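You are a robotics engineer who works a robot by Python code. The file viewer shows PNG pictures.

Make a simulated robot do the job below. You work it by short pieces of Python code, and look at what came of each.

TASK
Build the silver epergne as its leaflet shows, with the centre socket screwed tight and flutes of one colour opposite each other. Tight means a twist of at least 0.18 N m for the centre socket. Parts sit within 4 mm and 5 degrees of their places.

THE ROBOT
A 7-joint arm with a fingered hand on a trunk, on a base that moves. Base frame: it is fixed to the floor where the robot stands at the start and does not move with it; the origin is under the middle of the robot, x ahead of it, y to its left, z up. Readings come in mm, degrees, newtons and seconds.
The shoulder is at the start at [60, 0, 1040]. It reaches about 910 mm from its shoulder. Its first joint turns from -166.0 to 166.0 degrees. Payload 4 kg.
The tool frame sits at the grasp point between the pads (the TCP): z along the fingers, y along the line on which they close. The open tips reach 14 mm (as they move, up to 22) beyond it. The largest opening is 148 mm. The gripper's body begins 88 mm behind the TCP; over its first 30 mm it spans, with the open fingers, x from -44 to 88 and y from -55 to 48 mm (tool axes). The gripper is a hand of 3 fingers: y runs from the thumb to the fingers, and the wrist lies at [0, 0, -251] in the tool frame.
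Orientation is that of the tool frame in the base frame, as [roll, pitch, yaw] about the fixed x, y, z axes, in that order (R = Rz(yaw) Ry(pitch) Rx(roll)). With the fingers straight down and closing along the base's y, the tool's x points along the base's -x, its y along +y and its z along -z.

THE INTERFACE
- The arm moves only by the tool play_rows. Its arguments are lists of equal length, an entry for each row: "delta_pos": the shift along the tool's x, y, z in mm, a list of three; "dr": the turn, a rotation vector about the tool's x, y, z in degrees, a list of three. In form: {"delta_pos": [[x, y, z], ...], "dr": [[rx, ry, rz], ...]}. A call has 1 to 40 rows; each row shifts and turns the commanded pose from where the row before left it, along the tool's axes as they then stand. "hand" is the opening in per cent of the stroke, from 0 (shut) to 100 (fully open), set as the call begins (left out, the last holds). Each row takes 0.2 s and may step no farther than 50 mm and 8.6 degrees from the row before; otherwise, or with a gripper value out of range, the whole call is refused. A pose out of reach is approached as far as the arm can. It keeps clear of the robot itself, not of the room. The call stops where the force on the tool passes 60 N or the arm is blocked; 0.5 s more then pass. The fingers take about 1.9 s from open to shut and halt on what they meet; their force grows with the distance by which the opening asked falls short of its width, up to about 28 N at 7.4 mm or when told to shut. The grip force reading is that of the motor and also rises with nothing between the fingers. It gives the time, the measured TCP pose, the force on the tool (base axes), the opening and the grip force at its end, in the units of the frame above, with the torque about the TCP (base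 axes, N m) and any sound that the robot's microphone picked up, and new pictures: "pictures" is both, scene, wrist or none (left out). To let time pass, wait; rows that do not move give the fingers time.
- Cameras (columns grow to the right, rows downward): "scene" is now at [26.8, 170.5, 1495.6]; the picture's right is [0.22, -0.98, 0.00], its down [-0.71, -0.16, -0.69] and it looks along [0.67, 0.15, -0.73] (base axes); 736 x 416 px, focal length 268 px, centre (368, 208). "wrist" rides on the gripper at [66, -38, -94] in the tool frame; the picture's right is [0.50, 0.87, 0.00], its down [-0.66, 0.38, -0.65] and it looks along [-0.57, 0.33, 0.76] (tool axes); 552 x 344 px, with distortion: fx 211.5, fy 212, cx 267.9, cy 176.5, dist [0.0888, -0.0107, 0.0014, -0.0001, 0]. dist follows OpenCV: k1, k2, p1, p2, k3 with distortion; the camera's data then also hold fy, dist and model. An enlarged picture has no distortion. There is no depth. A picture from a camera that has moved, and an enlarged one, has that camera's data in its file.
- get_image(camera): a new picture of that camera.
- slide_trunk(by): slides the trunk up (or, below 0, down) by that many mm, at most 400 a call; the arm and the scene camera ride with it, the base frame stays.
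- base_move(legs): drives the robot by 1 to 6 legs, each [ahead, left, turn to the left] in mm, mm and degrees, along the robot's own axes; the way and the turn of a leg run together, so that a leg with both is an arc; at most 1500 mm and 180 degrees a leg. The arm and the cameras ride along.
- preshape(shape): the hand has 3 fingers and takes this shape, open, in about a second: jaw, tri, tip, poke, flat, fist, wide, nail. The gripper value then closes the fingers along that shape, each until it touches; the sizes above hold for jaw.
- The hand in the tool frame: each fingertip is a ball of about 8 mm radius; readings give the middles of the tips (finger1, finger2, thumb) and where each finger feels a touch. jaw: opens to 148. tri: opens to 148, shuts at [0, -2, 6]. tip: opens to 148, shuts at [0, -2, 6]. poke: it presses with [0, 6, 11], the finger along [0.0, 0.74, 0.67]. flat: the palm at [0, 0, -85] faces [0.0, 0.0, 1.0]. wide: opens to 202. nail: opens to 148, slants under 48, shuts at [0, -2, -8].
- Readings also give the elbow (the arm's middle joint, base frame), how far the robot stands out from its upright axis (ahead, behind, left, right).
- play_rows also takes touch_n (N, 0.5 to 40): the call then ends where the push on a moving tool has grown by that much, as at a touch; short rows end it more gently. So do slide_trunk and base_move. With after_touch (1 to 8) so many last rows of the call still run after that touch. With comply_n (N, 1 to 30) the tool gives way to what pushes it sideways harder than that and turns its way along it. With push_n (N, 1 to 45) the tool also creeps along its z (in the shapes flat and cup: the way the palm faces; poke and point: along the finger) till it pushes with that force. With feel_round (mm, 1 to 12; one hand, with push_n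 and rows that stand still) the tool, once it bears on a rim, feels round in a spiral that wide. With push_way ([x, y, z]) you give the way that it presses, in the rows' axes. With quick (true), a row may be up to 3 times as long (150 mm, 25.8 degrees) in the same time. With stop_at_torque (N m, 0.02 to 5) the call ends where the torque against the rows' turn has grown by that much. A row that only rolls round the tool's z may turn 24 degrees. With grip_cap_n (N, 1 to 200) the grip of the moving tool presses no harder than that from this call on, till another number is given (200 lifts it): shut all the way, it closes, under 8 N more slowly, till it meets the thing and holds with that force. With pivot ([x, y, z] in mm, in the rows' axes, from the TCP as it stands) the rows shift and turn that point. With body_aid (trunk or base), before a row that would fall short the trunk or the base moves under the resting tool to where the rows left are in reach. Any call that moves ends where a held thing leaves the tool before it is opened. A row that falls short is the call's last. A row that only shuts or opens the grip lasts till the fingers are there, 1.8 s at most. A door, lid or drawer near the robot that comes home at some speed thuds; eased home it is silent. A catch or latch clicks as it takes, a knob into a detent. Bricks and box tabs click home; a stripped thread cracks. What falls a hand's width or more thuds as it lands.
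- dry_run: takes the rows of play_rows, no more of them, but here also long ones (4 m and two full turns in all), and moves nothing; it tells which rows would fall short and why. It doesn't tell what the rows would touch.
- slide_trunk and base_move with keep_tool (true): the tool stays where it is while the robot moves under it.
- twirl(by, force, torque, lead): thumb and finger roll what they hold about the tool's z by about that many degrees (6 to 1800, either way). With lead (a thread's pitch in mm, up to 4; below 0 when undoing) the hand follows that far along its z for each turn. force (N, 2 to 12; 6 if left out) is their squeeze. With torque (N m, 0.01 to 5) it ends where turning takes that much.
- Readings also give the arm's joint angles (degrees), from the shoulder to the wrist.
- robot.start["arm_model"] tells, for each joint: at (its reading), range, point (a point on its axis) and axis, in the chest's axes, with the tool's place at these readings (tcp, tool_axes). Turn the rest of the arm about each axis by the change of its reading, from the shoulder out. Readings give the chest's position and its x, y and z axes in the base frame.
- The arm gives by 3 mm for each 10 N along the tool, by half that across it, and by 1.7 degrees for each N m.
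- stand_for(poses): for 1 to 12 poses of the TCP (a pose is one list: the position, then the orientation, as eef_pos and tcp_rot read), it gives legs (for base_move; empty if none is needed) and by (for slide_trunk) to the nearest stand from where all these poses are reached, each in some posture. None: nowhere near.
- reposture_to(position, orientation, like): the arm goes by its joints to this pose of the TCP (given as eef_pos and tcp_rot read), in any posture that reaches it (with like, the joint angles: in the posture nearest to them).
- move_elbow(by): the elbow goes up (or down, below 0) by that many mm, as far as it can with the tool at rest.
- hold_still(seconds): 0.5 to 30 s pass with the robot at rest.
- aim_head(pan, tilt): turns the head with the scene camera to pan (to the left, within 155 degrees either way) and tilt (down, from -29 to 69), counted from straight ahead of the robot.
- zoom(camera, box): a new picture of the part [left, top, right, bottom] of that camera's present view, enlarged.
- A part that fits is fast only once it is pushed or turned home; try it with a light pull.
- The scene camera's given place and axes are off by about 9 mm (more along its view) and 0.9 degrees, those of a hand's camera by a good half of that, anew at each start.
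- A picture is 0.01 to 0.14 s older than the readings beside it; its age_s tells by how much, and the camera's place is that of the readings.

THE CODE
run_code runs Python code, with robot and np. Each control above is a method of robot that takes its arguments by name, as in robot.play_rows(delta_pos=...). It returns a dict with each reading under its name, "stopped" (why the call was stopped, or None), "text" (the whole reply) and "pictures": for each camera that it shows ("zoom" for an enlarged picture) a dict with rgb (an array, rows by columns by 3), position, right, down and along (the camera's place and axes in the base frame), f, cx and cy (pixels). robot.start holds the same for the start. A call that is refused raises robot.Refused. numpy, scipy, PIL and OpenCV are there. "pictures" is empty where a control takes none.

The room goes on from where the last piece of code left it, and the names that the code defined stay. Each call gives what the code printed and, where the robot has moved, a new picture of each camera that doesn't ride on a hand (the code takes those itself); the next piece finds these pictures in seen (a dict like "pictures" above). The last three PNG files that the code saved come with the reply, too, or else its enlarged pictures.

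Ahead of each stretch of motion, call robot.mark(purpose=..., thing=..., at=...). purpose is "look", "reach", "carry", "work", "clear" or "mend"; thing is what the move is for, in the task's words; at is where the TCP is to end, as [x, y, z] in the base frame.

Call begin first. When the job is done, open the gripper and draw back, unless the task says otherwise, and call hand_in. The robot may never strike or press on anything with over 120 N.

Request:
begin()

```text
The code runs in /workdir/runs/start0.
time: 0.0
eef_pos: [254.6, 200.1, 1124.9]
tcp_rot: [-180.0, 0.0, -180.0]
wrist_force: [0.4, -0.5, -0.2]
moment: [-0.02, -0.03, -0.05]
finger_gap: 147.6
gripper_force: 0.1
shape: jaw
fingertips: [[71.7, 40.7, 5.4], [-71.5, 41.2, 6.6], [0.7, -81.9, 5.8]]
joint angles: [-40.4, -14.1, 4.2, 110.3, 1.0, 83.7, -45.6]
elbow: [22.0, -27.9, 1374.9]
trunk travel left (down, up): [-475.0, 115.0]
robot x, y, heading: [-1.0, -0.8, -0.2]
stands out: [338.0, 285.0, 339.0, 261.0]
chest position: [-1.0, -0.0, 1038.8]
chest axes: [[1.0, 0.0, 0.0], [0.0, 1.0, -0.0001], [0.0, 0.0001, 1.0]]
head pan, tilt: [12.6, 46.5]
at 0 s; pictures: scene
```

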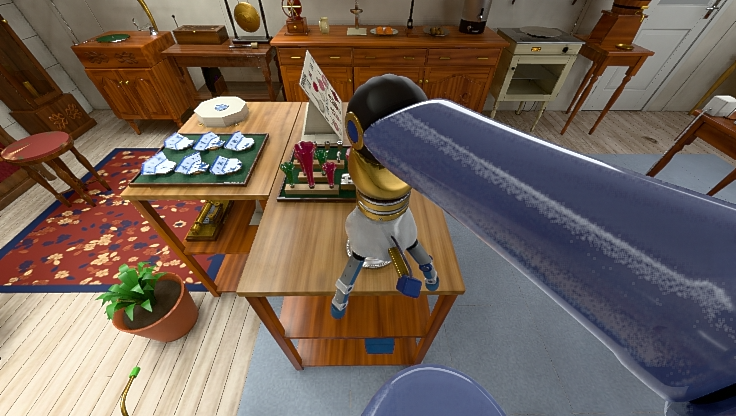

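```python
from PIL import Image
import json
def save(p,name,s=1):
    im=Image.fromarray(p['rgb'] if isinstance(p,dict) else p)
    if s!=1: im=im.resize((int(im.width*s),int(im.height*s)),Image.LANCZOS)
    im.save(name)
print({k:(v if k not in('pictures',) else list(v)) for k,v in robot.start.items()})
z=robot.zoom(camera='scene',box=[260,40,420,210]); save(z['pictures']['zoom'],'z1.png')
print({k:v for k,v in z['pictures']['zoom'].items() if k!='rgb'}, z['pictures']['zoom']['rgb'].shape)
w=robot.get_image(camera='wrist'); save(w['pictures']['wrist'],'w.png',2)
print({k:v for k,v in w['pictures']['wrist'].items() if k!='rgb'})
```

```text
{'stopped': None, 'text': 'time: 0.0\neef_pos: [254.6, 200.1, 1124.9]\ntcp_rot: [-180.0, 0.0, -180.0]\nwrist_force: [0.4, -0.5, -0.2]\nmoment: [-0.02, -0.03, -0.05]\nfinger_gap: 147.6\ngripper_force: 0.1\nshape: jaw\nfingertips: [[71.7, 40.7, 5.4], [-71.5, 41.2, 6.6], [0.7, -81.9, 5.8]]\njoint angles: [-40.4, -14.1, 4.2, 110.3, 1.0, 83.7, -45.6]\nelbow: [22.0, -27.9, 1374.9]\ntrunk travel left (down, up): [-475.0, 115.0]\nrobot x, y, heading: [-1.0, -0.8, -0.2]\nstands out: [338.0, 285.0, 339.0, 261.0]\nchest position: [-1.0, -0.0, 1038.8]\nchest axes: [[1.0, 0.0, 0.0], [0.0, 1.0, -0.0001], [0.0, 0.0001, 1.0]]\nhead pan, tilt: [12.6, 46.5]', 'time': 0.0, 'eef_pos': [254.6, 200.1, 1124.9], 'tcp_rot': [-180.0, 0.0, -180.0], 'wrist_force': [0.4, -0.5, -0.2], 'moment': [-0.02, -0.03, -0.05], 'finger_gap': 147.6, 'gripper_force': 0.1, 'shape': 'jaw', 'fingertips': [[71.7, 40.7, 5.4], [-71.5, 41.2, 6.6], [0.7, -81.9, 5.8]], 'joint angles': [-40.4, -14.1, 4.2, 110.3, 1.0, 83.7, -45.6], 'elbow': [22.0, -27.9, 1374.9], 'trunk travel left (down, up)': [-475.0, 115.0], 'robot x, y, heading': [-1.0, -0.8, -0.2], 'stands out': [338.0, 285.0, 339.0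, 261.0], 'chest position': [-1.0, -0.0, 1038.8], 'chest axes': [[1.0, 0.0, 0.0], [0.0, 1.0, -0.0001], [0.0, 0.0001, 1.0]], 'head pan, tilt': [12.6, 46.5], 'pictures': ['scene', 'wrist'], 'arm_model': {'at': [-40.39, -14.09, 4.21, 110.33, 1.03, 83.72, -45.65], 'range': [[-164.0, 164.0], [-84.0, 118.0], [-147.0, 147.0], [2.0, 147.0], [-164.0, 164.0], [-115.0, 115.0], [-172.0, 172.0]], 'point': [[60.0, -0.1, -161.7], [60.0, -0.1, 0.2], [41.3, -16.0, 98.1], [22.8, -28.3, 335.5], [98.7, 46.9, 360.5], [255.0, 199.7, 336.5], [255.0, 199.7, 266.5]], 'axis': [[0.0, 0.0001, -1.0], [-0.6479, 0.7617, 0.0001], [-0.1854, -0.1578, 0.9699], [-0.7004, 0.7135, -0.0178], [0.7107, 0.695, -0.1093], [-0.6991, 0.715, 0.0001], [-0.0001, 0.0001, -1.0]], 'slides': [False, False, False, False, False, False, False], 'tcp': [255.0, 199.7, 85.8], 'tool_axes': [[-1.0, -0.0001, 0.0001], [-0.0001, 1.0, 0.0001], [-0.0001, 0.0001, -1.0]]}}
{'position': array([  26.8,  170.5, 1495.6]), 'right': array([ 2.185e-01, -9.758e-01,  1.000e-04]), 'down': array([-0.7075, -0.1585, -0.6887]), 'along': array([ 0.6721,  0.1504, -0.7251]), 'f': 656.6, 'cx': 436.5, 'cy': 411.1, 'age_s': 0.034} (416, 736, 3)
{'position': array([ 188.9,  161.4, 1219.3]), 'right': array([-5.009e-01,  8.656e-01, -7.000e-04]), 'down': array([0.6551, 0.3795, 0.6534]), 'along': array([ 0.5658,  0.3268, -0.757 ]), 'f': 211.5, 'cx': 267.9, 'cy': 176.5, 'fy': 212.0, 'dist': array([ 0.0888, -0.0107,  0.0014, -0.0001,  0.    ]), 'model': 'radial', 'age_s': 0.02}
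at 0 s; pictures: z1.png, w.png
```

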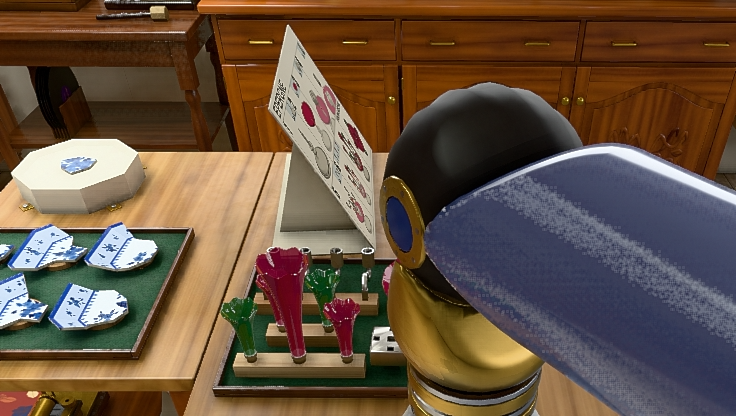

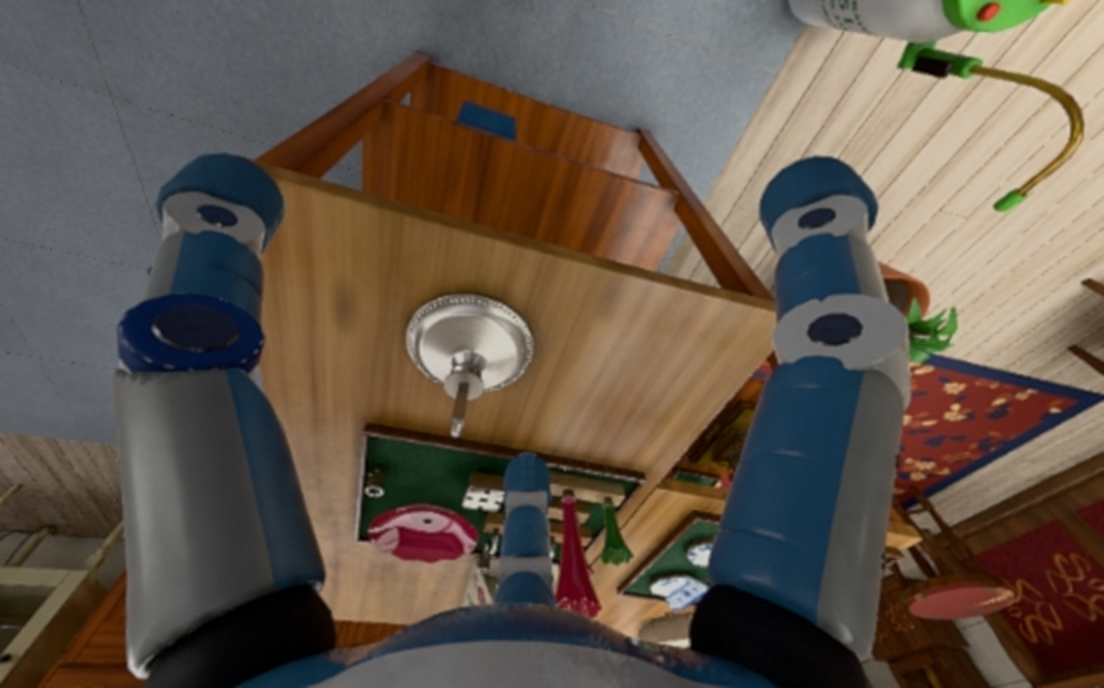

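```python
import cv2
from scipy.spatial.transform import Rotation as Rot
def ray(p,u,v):
    if 'dist' in p and p.get('dist') is not None:
        K=np.array([[p['f'],0,p['cx']],[0,p.get('fy',p['f']),p['cy']],[0,0,1]])
        x,y=cv2.undistortPoints(np.array([[[u,v]]],float),K,np.array(p['dist'],float))[0,0]
    else:
        x=(u-p['cx'])/p['f']; y=(v-p['cy'])/p['f']
    d=np.array(p['along'])+x*np.array(p['right'])+y*np.array(p['down'])
    return np.array(p['position'],float), d/np.linalg.norm(d)
def onz(p,u,v,z):
    o,d=ray(p,u,v); return o+d*(z-o[2])/d[2]
def tri(*obs):
    A=np.zeros((3,3));b=np.zeros(3);rs=[]
    for p,u,v in obs:
        o,d=ray(p,u,v);M=np.eye(3)-np.outer(d,d);A+=M;b+=M@o;rs.append((o,M))
    X=np.linalg.solve(A,b)
    return X,[float(np.linalg.norm(M@(X-o))) for o,M in rs]
def proj(p,X):
    X=np.atleast_2d(np.array(X,float))-np.array(p['position'])
    c=np.stack([X@np.array(p['right']),X@np.array(p['down']),X@np.array(p['along'])],1)
    if 'dist' in p and p.get('dist') is not None:
        K=np.array([[p['f'],0,p['cx']],[0,p.get('fy',p['f']),p['cy']],[0,0,1]])
        return cv2.projectPoints(c,np.zeros(3),np.zeros(3),K,np.array(p['dist'],float))[0][:,0]
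    return np.stack([p['cx']+p['f']*c[:,0]/c[:,2],p['cy']+p['f']*c[:,1]/c[:,2]],1)
np.set_printoptions(precision=1,suppress=True,linewidth=150)
S0=robot.start['pictures']['scene']; W0=w['pictures']['wrist']
print(tri((S0,237,292),(W0,778/2,301/2)))
print(tri((S0,464,291),(W0,255/2,163/2)))
print(tri((S0,277,199),(W0,643/2,477/2)))
z=robot.zoom(camera='scene',box=[275,45,375,145]); save(z['pictures']['zoom'],'z1.png',2)
z=robot.zoom(camera='scene',box=[265,135,375,205]); save(z['pictures']['zoom'],'z2.png',2)
z=robot.zoom(camera='wrist',box=[165,195,335,315]); save(z['pictures']['zoom'],'z3.png',2)
```

```text
(array([336.3, 693.4, 640. ]), [3.330802944604906, 3.3308029446048515])
(array([531.1, -61.3, 618. ]), [6.3015539631737525, 6.301553963173859])
(array([670.2, 667.9, 777.3]), [6.067853852192462, 6.067853852192182])
at 0 s; pictures: z1.png, z2.png, z3.png
```

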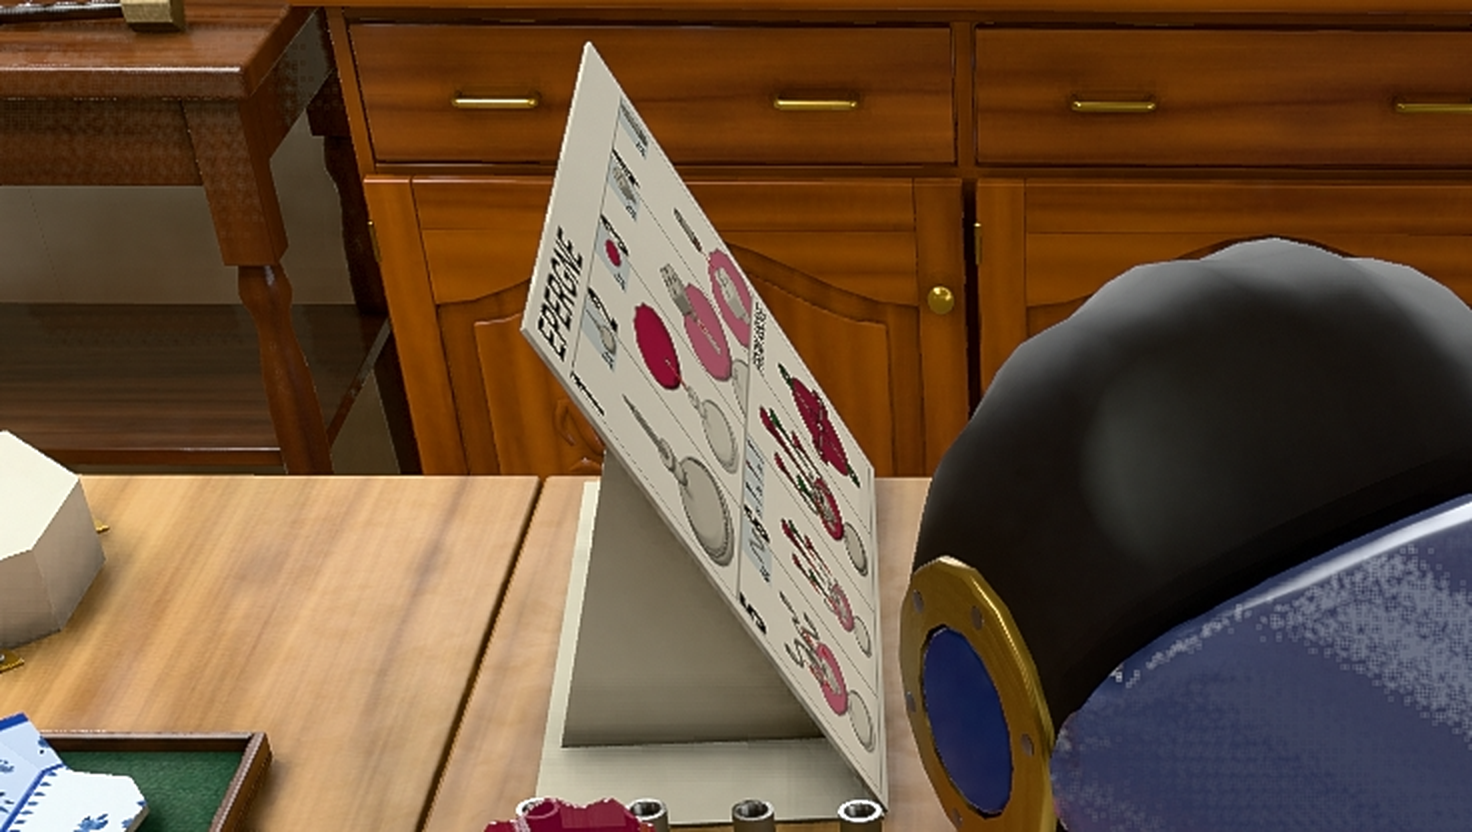

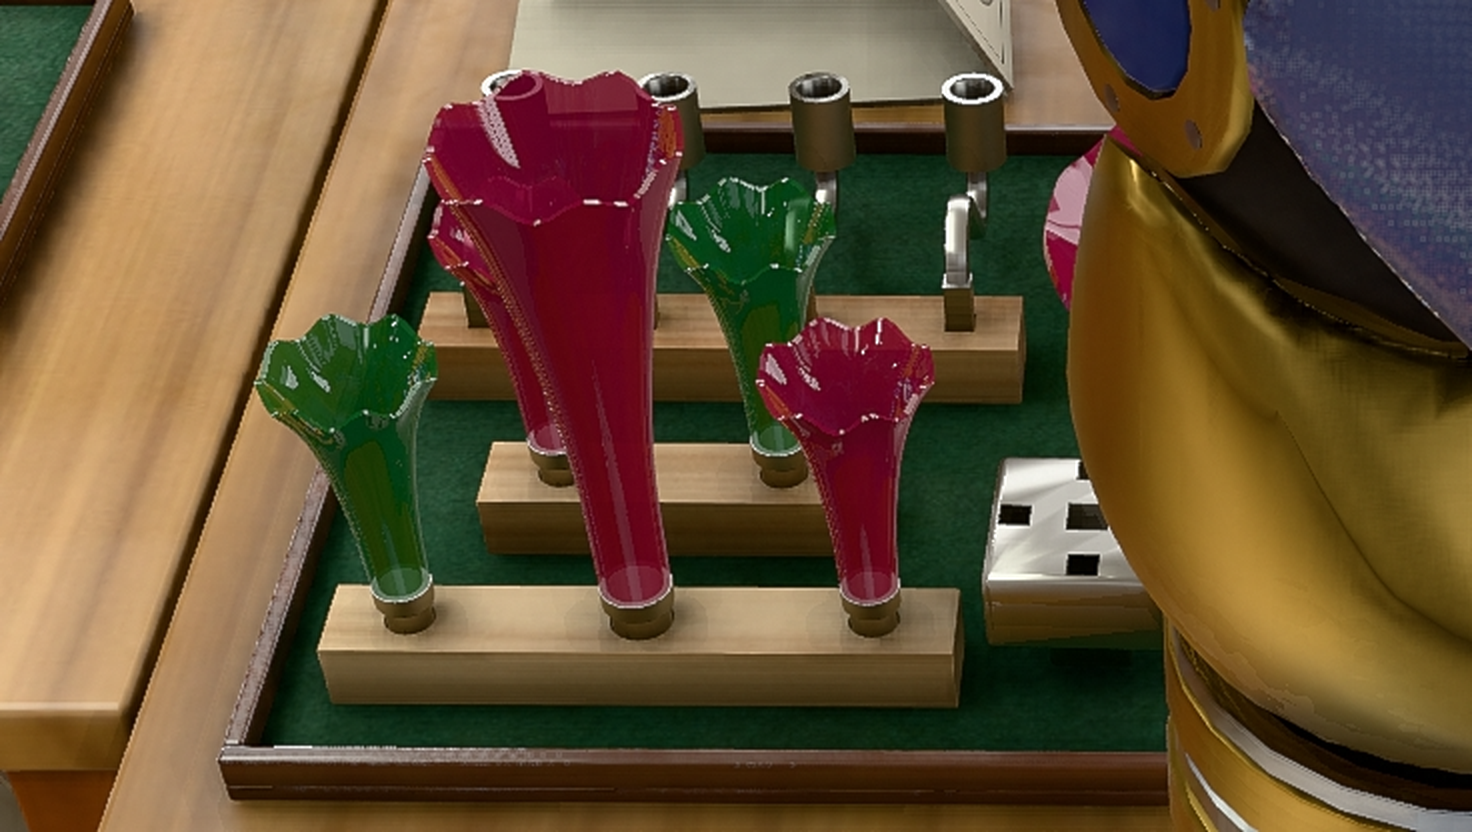

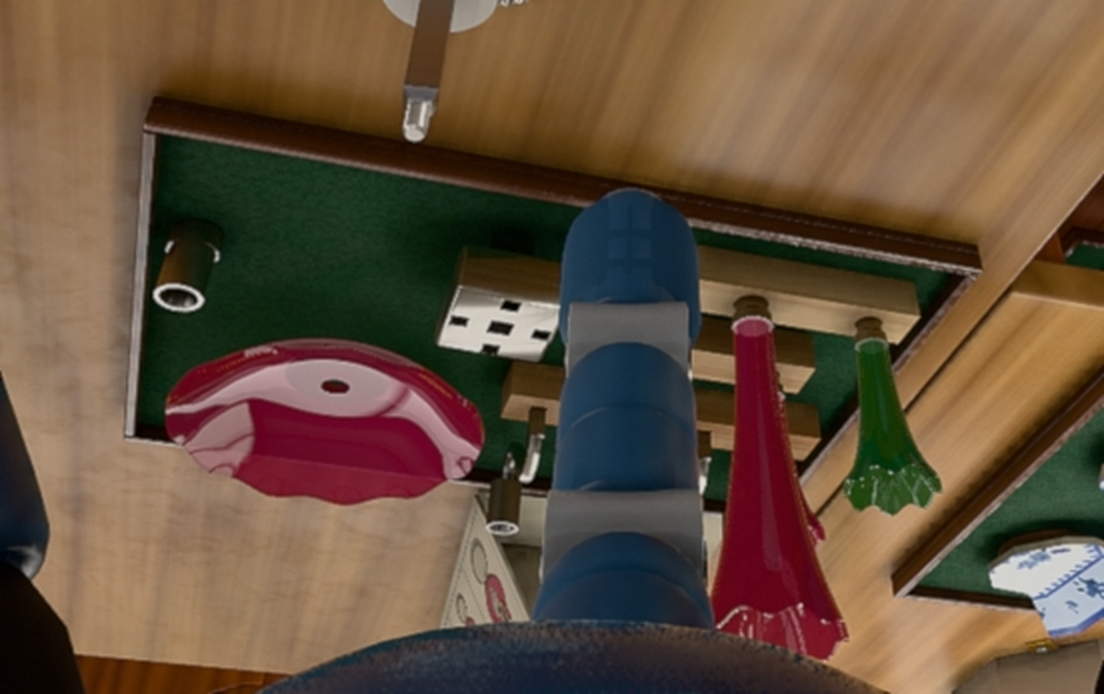

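```python
z=robot.zoom(camera='scene',box=[290,45,360,115]); Za=z['pictures']['zoom']
z=robot.zoom(camera='scene',box=[290,80,360,150]); Zb=z['pictures']['zoom']
z=robot.zoom(camera='scene',box=[275,45,375,145]); Z=z['pictures']['zoom']
print(Z['f'],Za['f'],Zb['f'])
src=np.array([[523,333],[589,42],[875,468],[885,808]],float)/2
def rect(P,Z,src,size=(1400,1000)):
    pts=np.array([proj(P,ray(Z,*s)[0]+1000*ray(Z,*s)[1])[0] for s in src],np.float32)
    H=cv2.getPerspectiveTransform(pts,np.array([[0,0],[size[0],0],size,[0,size[1]]],np.float32))
    return cv2.warpPerspective(P['rgb'],H,size,flags=cv2.INTER_CUBIC)
a=rect(Za,Z,src);b=rect(Zb,Z,src)
m=(a.sum(2)>0)[...,None]
save(np.where(m,a,b),'leaf.png')
```

```text
1116.2 1594.5 1594.5
at 0 s; pictures: leaf.png
```

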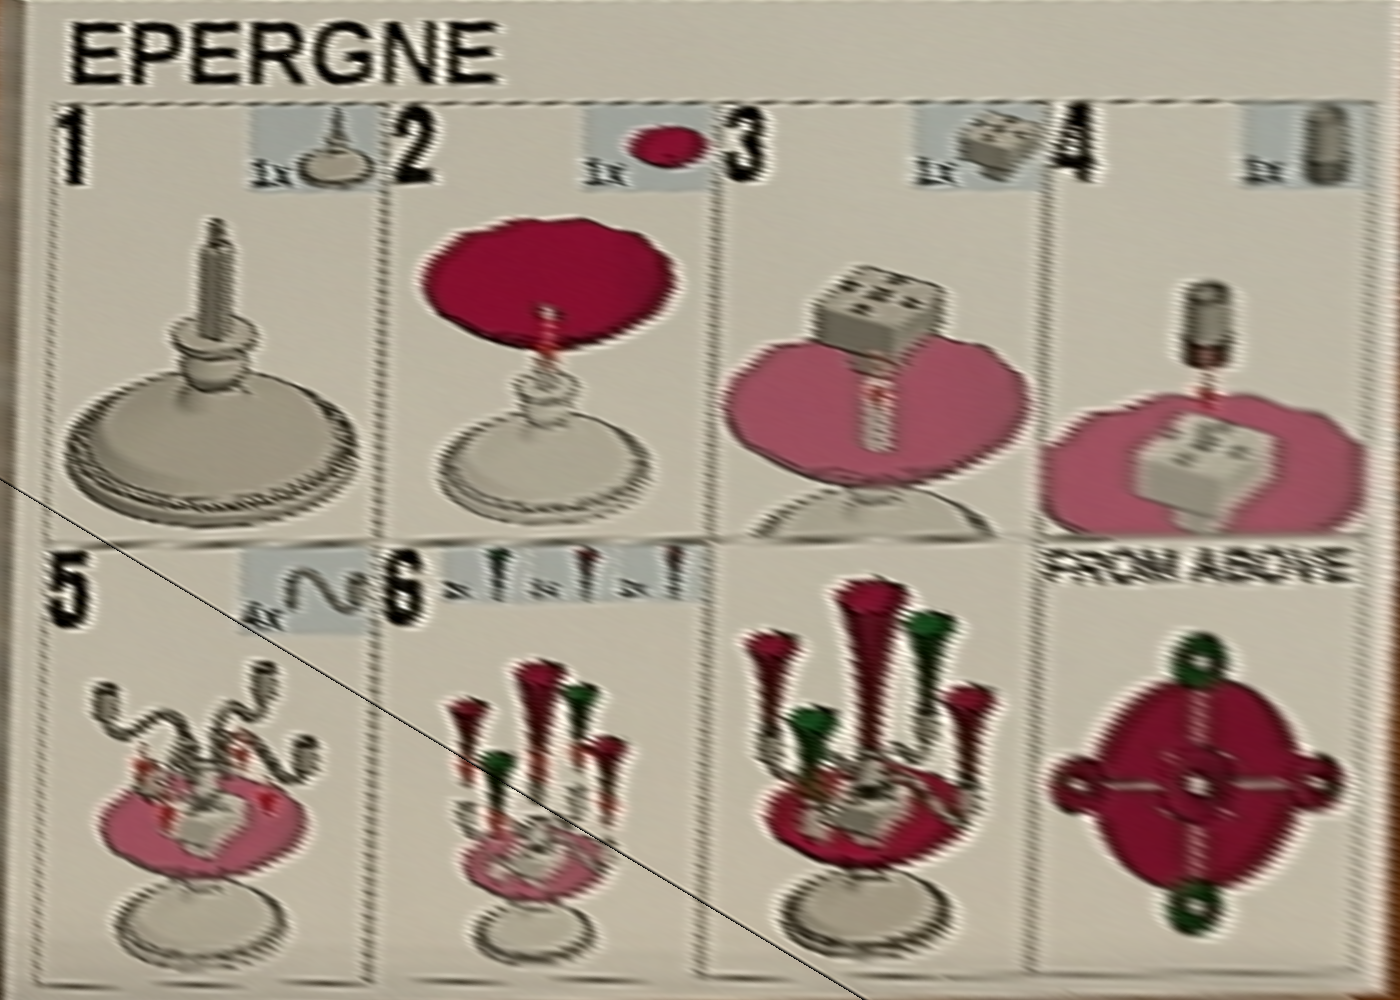

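```python
def Zm(cam,box,name=None,s=2):
    p=robot.zoom(camera=cam,box=[float(b) for b in box])['pictures']['zoom']
    if name: save(p,name,s)
    return p
A1=Zm('scene',[230,230,470,380],'z1.png')
A2=Zm('wrist',[180,130,300,230],'z2.png')
A3=Zm('wrist',[110,10,400,190],'z3.png')
```

```text
at 0 s; pictures: z1.png, z2.png, z3.png
```

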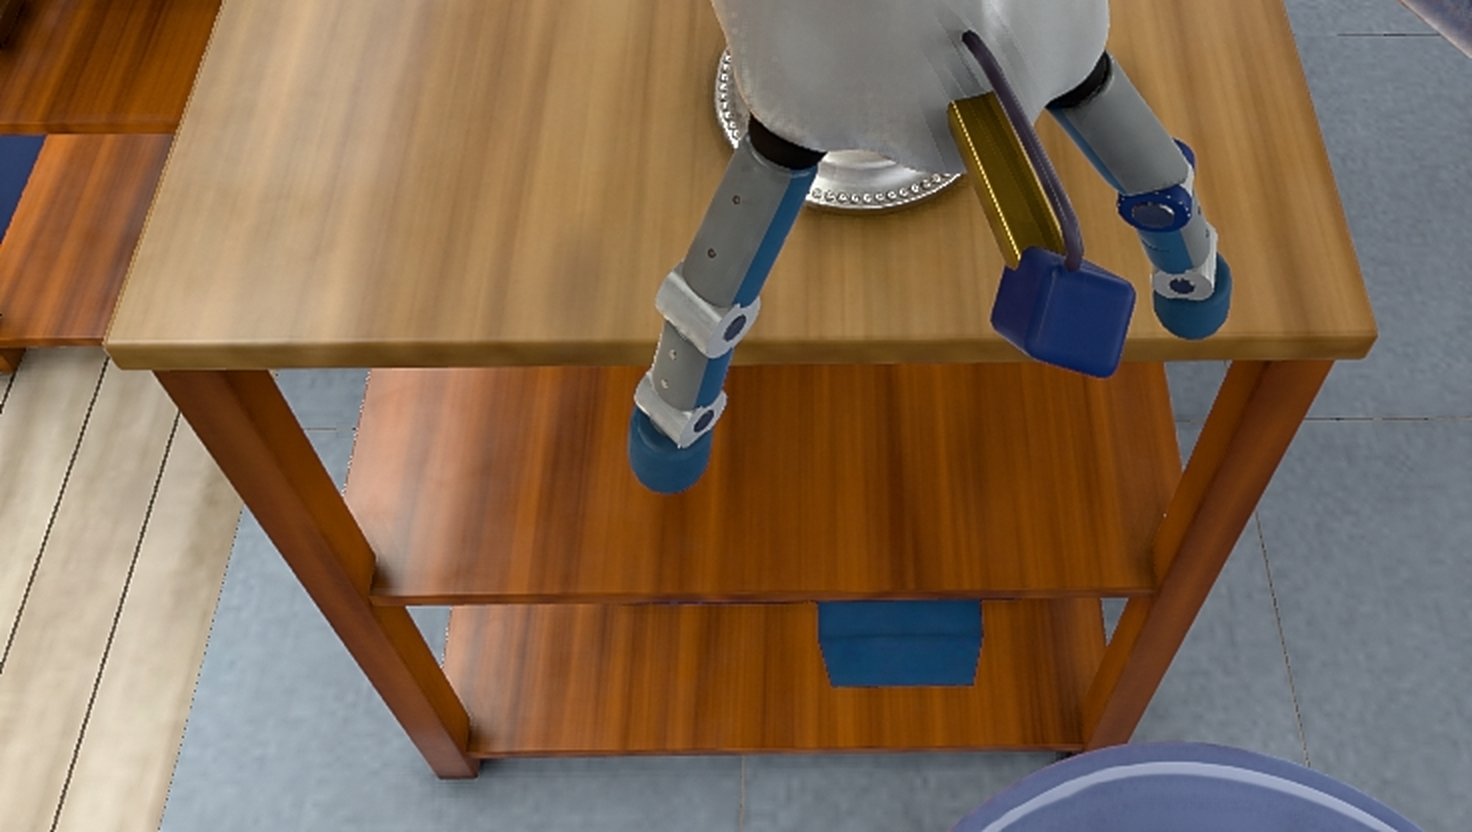

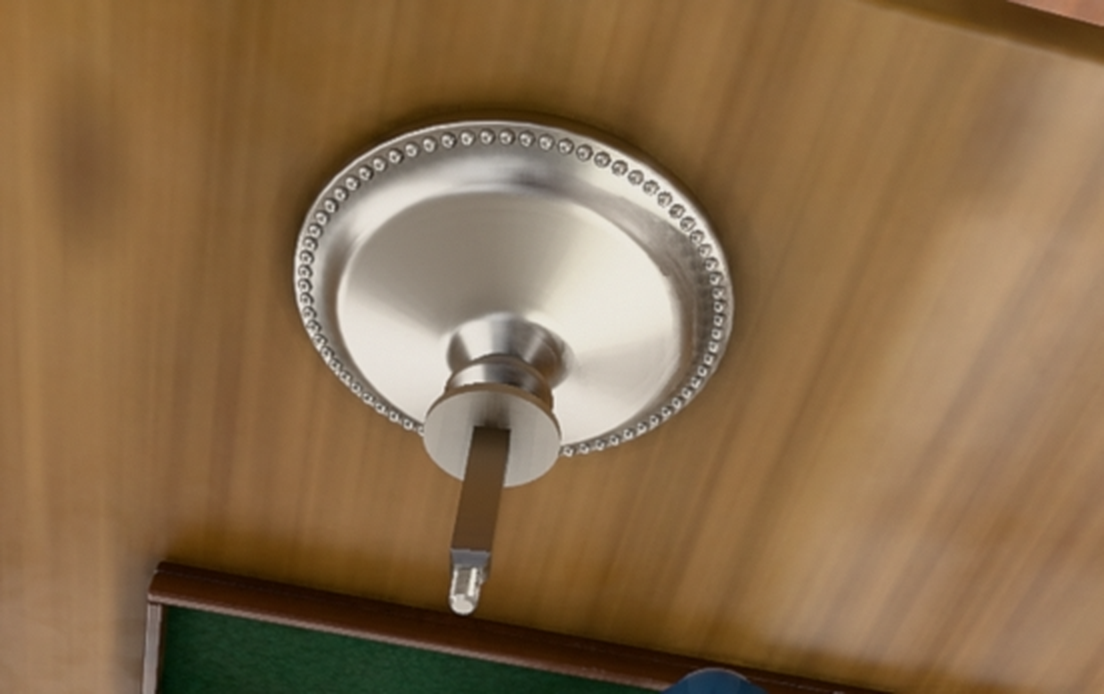

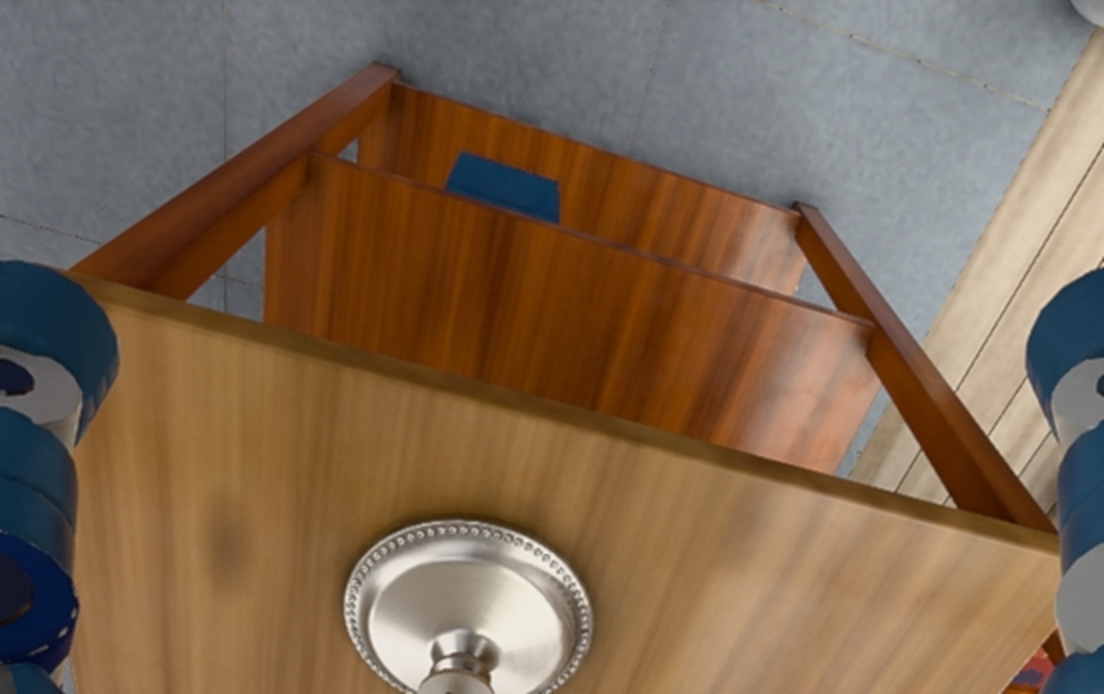

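```python
B1=Zm('scene',[265,135,375,205]); B2=Zm('wrist',[165,195,335,315])
h=lambda p,u,v:(p,u/2,v/2)
print('leg L floor',onz(*h(A1,440,778),0),onz(*h(A3,817,207),0))
print('leg R floor',onz(*h(A3,376,63),0))
print('tray corner',tri(h(B1,222,752),h(B2,980,270)))
print('green flute ferrule',tri(h(B1,402,585),h(B2,871,343)))
print('big ferrule',tri(h(B1,637,585),h(B2,752,324)))
print('hub centre',tri(h(B1,1088,517),h(B2,501,328)))
print('hub near hole',tri(h(B1,1083,565),h(B2,511,305)))
print('cup4',tri(h(B1,972,88),h(B2,502,526)))
for zz in (700,750,780,800,830): print(zz,onz(*h(A1,108,343),zz),onz(*h(A1,1376,333),zz),onz(*h(A3,1050,550),zz),onz(*h(A3,90,293),zz), onz(*h(A2,512,285),zz))
```

```text
leg L floor [270.6 582.    0. ] [300.4 563.7   0. ]
leg R floor [443.4  -2.9   0. ]
tray corner (array([656.9, 657.5, 796.2]), [6.077522915764883, 6.077522915764899])
green flute ferrule (array([705.4, 609.2, 833. ]), [6.295903373049946, 6.295903373049768])
big ferrule (array([713.4, 532.7, 840.1]), [6.065214330525981, 6.065214330526016])
hub centre (array([730.9, 390.6, 877.1]), [4.930888685393225, 4.930888685393248])
hub near hole (array([711.9, 386.9, 875.2]), [5.0769150452229415, 5.076915045222787])
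cup4 (array([948. , 493.4, 874. ]), [3.762584426129022, 3.762584426128922])
700 [318.  659.6 700. ] [481.8 -44.  700. ] [333.4 639.  700. ] [494.9 -18.2 700. ] [610.  283.7 700. ]
750 [299.7 628.9 750. ] [453.2 -30.5 750. ] [319.4 593.  750. ] [465.4  -0.9 750. ] [569.5 271.9 750. ]
780 [288.7 610.4 780. ] [436.1 -22.4 780. ] [311.1 565.4 780. ] [447.7   9.4 780. ] [545.2 264.8 780. ]
800 [281.4 598.1 800. ] [424.6 -17.  800. ] [305.5 547.  800. ] [436.   16.4 800. ] [528.9 260.1 800. ]
830 [270.4 579.7 830. ] [407.5  -9.  830. ] [297.2 519.5 830. ] [418.3  26.7 830. ] [504.6 253.1 830. ]
at 0 s; pictures: 013_zoom.png, 014_zoom.png
```

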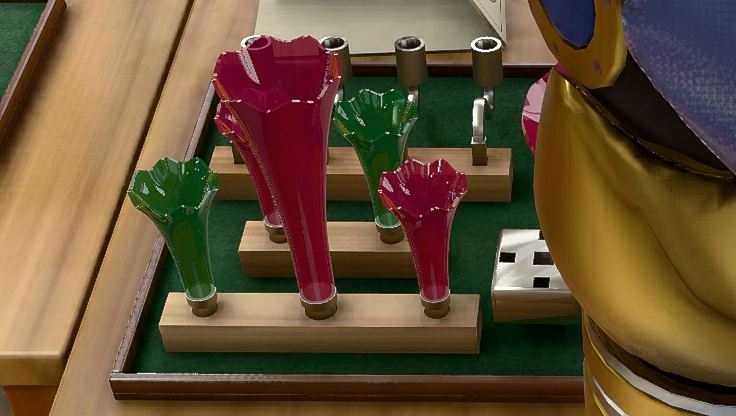

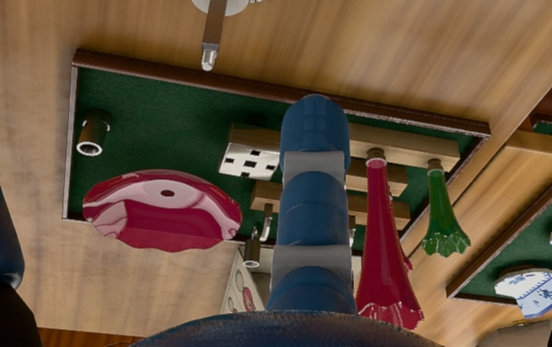

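```python
th=np.radians(13.0)
U=np.array([np.cos(th),np.sin(th),0]);V=np.array([-np.sin(th),np.cos(th),0])
def uv(u,v,z): return U*u+V*v+np.array([0,0,z])
def touv(P): P=np.array(P); return np.array([P@U,P@V,P[2]])
for name,P in dict(base=uv(590,135,950),dish=uv(900,70,830),hub=uv(800,216,860),arm4=uv(1000,267,860),arm1=uv(1000,450,860),fl=uv(824,435,930)).items():
    try:
        r=robot.stand_for(poses=[list(map(float,P))+[180,0,180]])
        print(name,P,{k:v for k,v in r.items() if k in('legs','by','text')})
    except Exception as e: print(name,e)
print('leaflet',touv(onz(*h(Z,885,808),785)),touv(onz(*h(Z,875,468),785)))
for nm,(u,v) in dict(farL=(541,478),farL2=(130,712)).items(): print(nm,touv(onz(*h(Z,u,v),780)))
print('plant',touv(onz(S0,165,335,0)),'sprayer',touv(onz(S0,128,400,0)))
print('right table',touv(onz(S0,648,176,0)))
```

```text
base [544.5 264.3 950. ] {'text': 'legs: [[75.0, 0.0, 0.0]]\nby: 0.0', 'legs': [[75.0, 0.0, 0.0]], 'by': 0.0}
dish [861.2 270.7 830. ] {'text': 'legs: [[675.0, -225.0, 0.0]]\nby: 0.0', 'legs': [[675.0, -225.0, 0.0]], 'by': 0.0}
hub [730.9 390.4 860. ] {'text': 'legs: [[150.0, 300.0, 0.0], [0.0, 0.0, 15.0]]\nby: 100.0', 'legs': [[150.0, 300.0, 0.0], [0.0, 0.0, 15.0]], 'by': 100.0}
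arm4 [914.3 485.1 860. ] {'text': 'legs: None\nby: None', 'legs': None, 'by': None}
arm1 [873.1 663.4 860. ] {'text': 'legs: None\nby: None', 'legs': None, 'by': None}
fl [705.  609.2 930. ] {'text': 'legs: [[150.0, 300.0, 0.0], [0.0, 0.0, 15.0]]\nby: 100.0', 'legs': [[150.0, 300.0, 0.0], [0.0, 0.0, 15.0]], 'by': 100.0}
leaflet [1173.   272.2  785. ] [1604.8  304.2  785. ]
farL [1601.5  540.   780. ]
farL2 [1289.   738.8  780. ]
plant [ 563.2 1233.1    0. ] sprayer [ 280.3 1256.8    0. ]
right table [ 1851.9 -2279.8    -0. ]
at 0 s; pictures: scene
```

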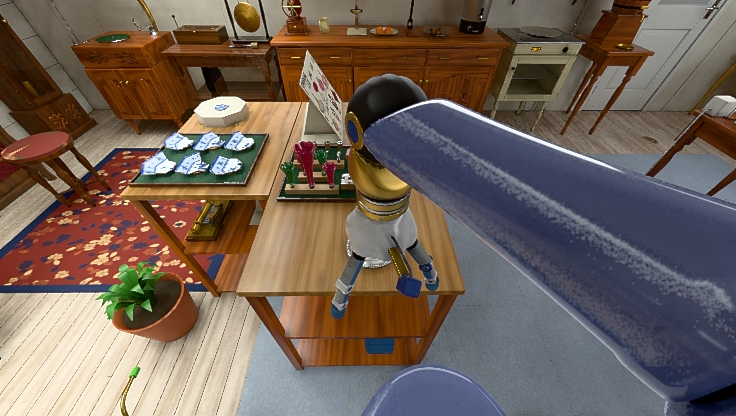

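```python
import time
t0=time.time()
res=[]
for P in [uv(860,-50,860),uv(860,100,860),uv(840,300,900),uv(880,300,900),uv(840,450,900),uv(880,450,900),uv(920,450,900),uv(1000,150,900),uv(1000,220,900),uv(1000,270,900),uv(1000,320,900),uv(800,270,900),uv(900,320,900)]:
    r=robot.stand_for(poses=[list(map(float,P))+[180,0,180]])
    if r['legs']:
        L=np.array(r['legs']); print(touv(P),r['legs'],r['by'],touv([L[0,0],L[0,1],0]))
    else: print(touv(P),r['legs'])
print(time.time()-t0)
```

```text
[860. -50. 860.] [[525.0, -300.0, 0.0]] 0.0 [ 444.1 -410.4    0. ]
[860. 100. 860.] [[675.0, -225.0, 0.0]] 0.0 [ 607.1 -371.1    0. ]
[840. 300. 900.] [[150.0, 300.0, 0.0], [0.0, 0.0, 15.0]] 100.0 [213.6 258.6   0. ]
[880. 300. 900.] [[150.0, 300.0, 0.0], [0.0, 0.0, 15.0]] 100.0 [213.6 258.6   0. ]
[840. 450. 900.] [[150.0, 300.0, 0.0], [0.0, 0.0, 15.0]] 100.0 [213.6 258.6   0. ]
[880. 450. 900.] [[225.0, 900.0, 0.0], [0.0, 0.0, -30.0]] 100.0 [421.7 826.3   0. ]
[920. 450. 900.] [[225.0, 900.0, 0.0], [0.0, 0.0, -30.0]] 100.0 [421.7 826.3   0. ]
[1000.  150.  900.] [[825.0, -150.0, 0.0]] 100.0 [ 770.1 -331.7    0. ]
[1000.  220.  900.] [[825.0, -150.0, 0.0]] 100.0 [ 770.1 -331.7    0. ]
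[1000.  270.  900.] None
[1000.  320.  900.] None
[800. 270. 900.] [[150.0, 300.0, 0.0], [0.0, 0.0, 15.0]] 100.0 [213.6 258.6   0. ]
[900. 320. 900.] [[150.0, 300.0, 0.0], [0.0, 0.0, 15.0]] 100.0 [213.6 258.6   0. ]
10.341586589813232
at 0 s; pictures: scene
```

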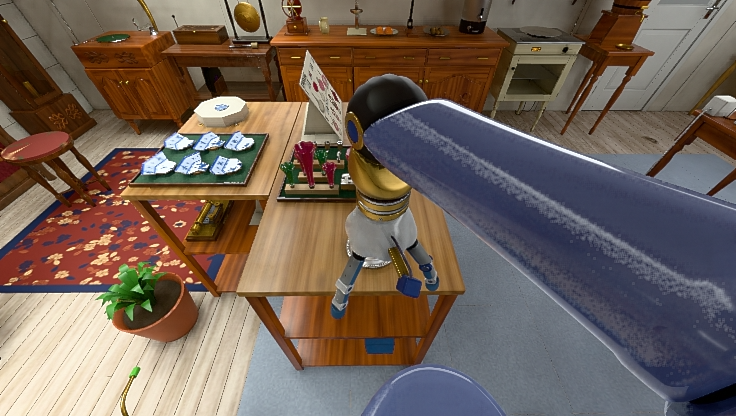

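```python
from scipy.spatial.transform import Slerp
from scipy.interpolate import CubicSpline, PchipInterpolator
ST={'r':robot.start}
LOG=[]
def upd(r):
    if 'eef_pos' in r: ST['r']=r
    LOG.append(r); return r
def pose(r=None):
    r=r or ST['r']; return np.array(r['eef_pos'],float), Rot.from_euler('xyz',r['tcp_rot'],degrees=True)
def show(r):
    p,R=pose(r)
    print('t',r['time'],'stop',r['stopped'],'pos',p,'uv',touv(p),'rot',r['tcp_rot'],'F',r['wrist_force'],'M',r['moment'],'gap',r['finger_gap'],'gf',r['gripper_force'])
    known=('time','eef_pos','tcp_rot','wrist_force','moment','finger_gap','gripper_force','shape','elbow','trunk travel','stands out','chest','head pan','robot x')
    for l in r['text'].split('\n'):
        if not l.startswith(known): print('   ',l)
def Rdown(yaw):  # fingers down; yaw=0: tool x along -base x, tool y along +base y
    return Rot.from_euler('z',yaw,degrees=True)*Rot.from_euler('xyz',[180,0,180],degrees=True)
def rows_from(poses,start=None):
    p,R=start or pose(); dp=[];dr=[]
    for q,Q in poses:
        dp.append([float(x) for x in R.inv().apply(np.array(q)-p)]); dr.append([float(x) for x in (R.inv()*Q).as_rotvec(degrees=True)])
        p,R=np.array(q,float),Q
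    return dp,dr
def path(wps,v=40.,w=7.5,start=None,blend=40.,ease=True,vend=None):
    """flowing path through waypoints [(pos,Rot)], corners rounded; v mm/row, w deg/row"""
    p0,R0=start or pose()
    P=[p0]+[np.array(a,float) for a,b in wps]; Rs=[R0]
    for a,b in wps: Rs.append(b if b is not None else Rs[-1])
    c=[0]
    for i in range(1,len(P)):
        c.append(c[-1]+max(np.linalg.norm(P[i]-P[i-1])/v,np.degrees((Rs[i-1].inv()*Rs[i]).magnitude())/w,1e-3))
    c=np.array(c);P=np.array(P);T=c[-1]
    sl=Slerp(c,Rot.concatenate(Rs))
    def at(s):
        x=np.array([np.interp(s,c,P[:,k]) for k in range(3)])
        for i in range(1,len(c)-1):
            b=min(blend/v,(c[i]-c[i-1])/2,(c[i+1]-c[i])/2)
            if abs(s-c[i])<b:
                A=np.array([np.interp(c[i]-b,c,P[:,k]) for k in range(3)]);B=np.array([np.interp(c[i]+b,c,P[:,k]) for k in range(3)])
                t=(s-c[i]+b)/(2*b); x=(1-t)**2*A+2*t*(1-t)*P[i]+t*t*B
        return x,sl(min(max(s,0),T))
    if ease and T>1.2:
        n=int(np.ceil(T+1.8)); wgt=np.ones(n); wgt[0]=.45;wgt[-1]=.25;wgt[-2]=min(wgt[-2],.6)
        while T/wgt.sum()>1: 
            wgt=np.insert(wgt,1,1.)
        S=np.cumsum(wgt)/wgt.sum()*T
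    else:
        n=max(1,int(np.ceil(T))); S=np.arange(1,n+1)/n*T
    return [at(s) for s in S]
def dry(poses,start=None):
    dp,dr=rows_from(poses,start); r=robot.dry_run(delta_pos=dp,dr=dr); return r['text']
def play(poses,quiet=False,**kw):
    dp,dr=rows_from(poses)
    r=upd(robot.play_rows(delta_pos=dp,dr=dr,**kw))
    if not quiet: show(r)
    return r
def go(wps,v=40.,w=7.5,blend=40.,**kw): return play(path(wps,v,w,blend=blend),**kw)
def mark(purpose,thing,at): robot.mark(purpose=purpose,thing=thing,at=[float(x) for x in at])
tgt=np.array([330,-120,1100.])
ps=path([(np.array([320,60,1115.]),None),(tgt,Rdown(0))],blend=100)
print(len(ps),dry(ps))
mark('reach','dish',uv(525,10,1100))
r=play(ps)
T=uv(195,130,0); a=np.radians(13.3)
leg=Rot.from_euler('z',-a/2).apply(T)/(np.sin(a/2)/(a/2))
r=upd(robot.base_move(legs=[[float(leg[0]),float(leg[1]),13.3]])); print(r['text'])
w=robot.get_image(camera='wrist'); W1=w['pictures']['wrist']; save(W1,'w.png',2)
```

```text
11 every row is in reach
fingertips at the last pose, as now bent (base frame): [[259.0, -79.0, 1095.0], [401.0, -79.0, 1095.0], [330.0, -202.0, 1095.0]]
t 2.6 stop None pos [ 329.  -120.3 1100.3] uv [ 293.5 -191.2 1100.3] rot [179.8, 0.1, 180.0] F [0.9, 0.1, 0.0] M [-0.01, 0.05, 0.03] gap 147.6 gf 0.0
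    fingertips: [[71.7, 40.7, 5.4], [-71.5, 41.2, 6.6], [0.7, -81.9, 5.8]]
    joint angles: [-23.3, -15.2, -38.6, 112.3, -9.4, 79.9, -102.7]
    joints allow a turn about the tool's z of: [280.0, -120.0]
time: 4.7
eef_pos: [513.4, 132.8, 1099.8]
tcp_rot: [180.0, 0.0, -166.5]
wrist_force: [0.4, 0.2, -0.8]
moment: [0.02, 0.02, -0.01]
finger_gap: 147.6
gripper_force: 0.0
shape: jaw
fingertips: [[71.7, 40.7, 5.4], [-71.5, 41.2, 6.6], [0.7, -81.9, 5.8]]
joint angles: [-23.3, -15.2, -38.5, 112.2, -9.5, 79.9, -102.5]
elbow: [186.7, 131.6, 1374.1]
trunk travel left (down, up): [-475.0, 115.0]
robot x, y, heading: [165.7, 175.5, 13.6]
stands out: [412.0, 341.0, 340.0, 280.0]
chest position: [164.0, 174.6, 1039.3]
chest axes: [[0.9723, 0.2336, -0.0004], [-0.2336, 0.9723, -0.0003], [0.0003, 0.0004, 1.0]]
head pan, tilt: [12.6, 46.5]
at 5 s; pictures: scene, w.png
```

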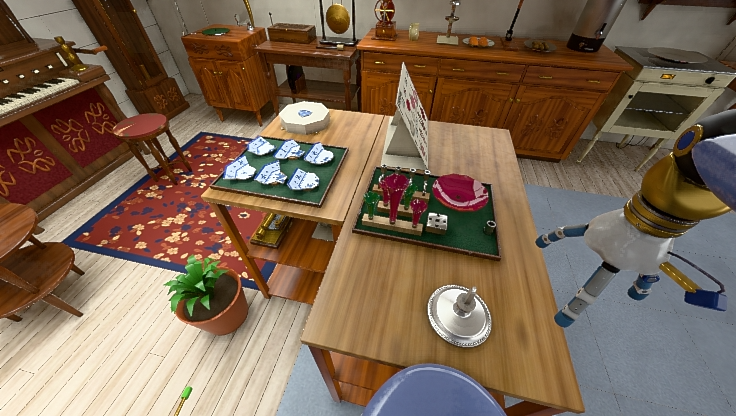

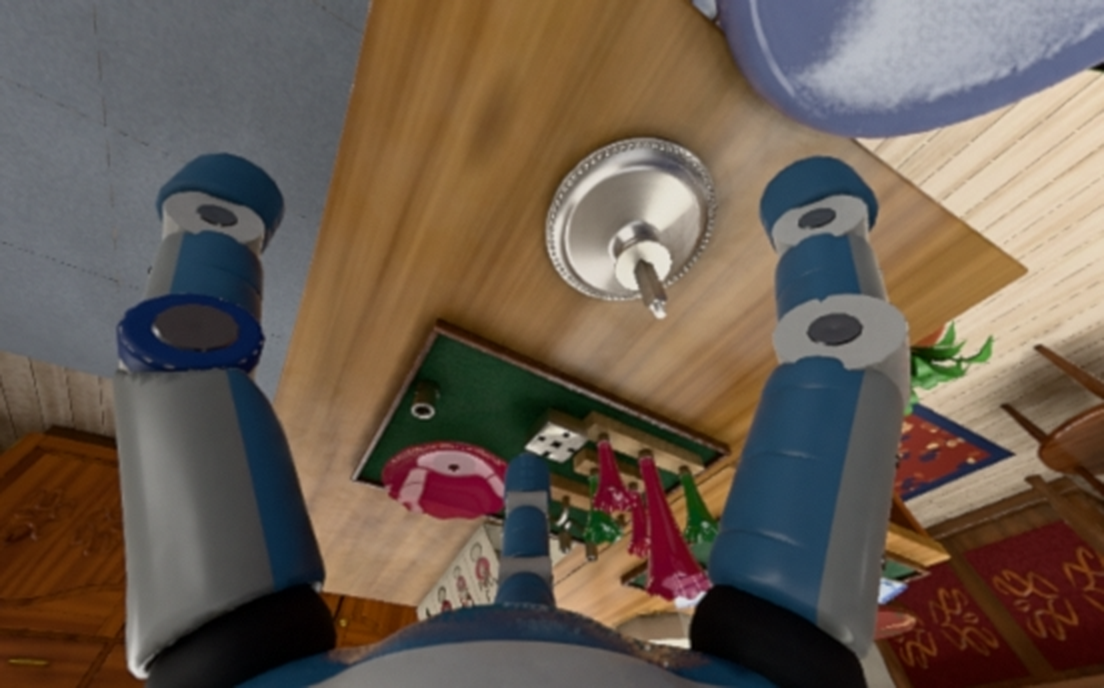

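```python
S1=seen['scene']; print({k:v for k,v in S1.items() if k!='rgb'})
C1=Zm('scene',[345,160,467,250],'z1.png')
C2=Zm('scene',[415,165,520,265],'z2.png')
C3=Zm('scene',[400,280,522,350],'z3.png')
```

```text
{'position': array([ 150.5,  346.2, 1495.5]), 'right': array([ 0.4, -0.9,  0. ]), 'down': array([-0.7, -0.3, -0.7]), 'along': array([ 0.6,  0.3, -0.7]), 'f': 268.3, 'cx': 368.0, 'cy': 208.0, 'age_s': 0.035}
at 5 s; pictures: z1.png, z2.png, z3.png
```

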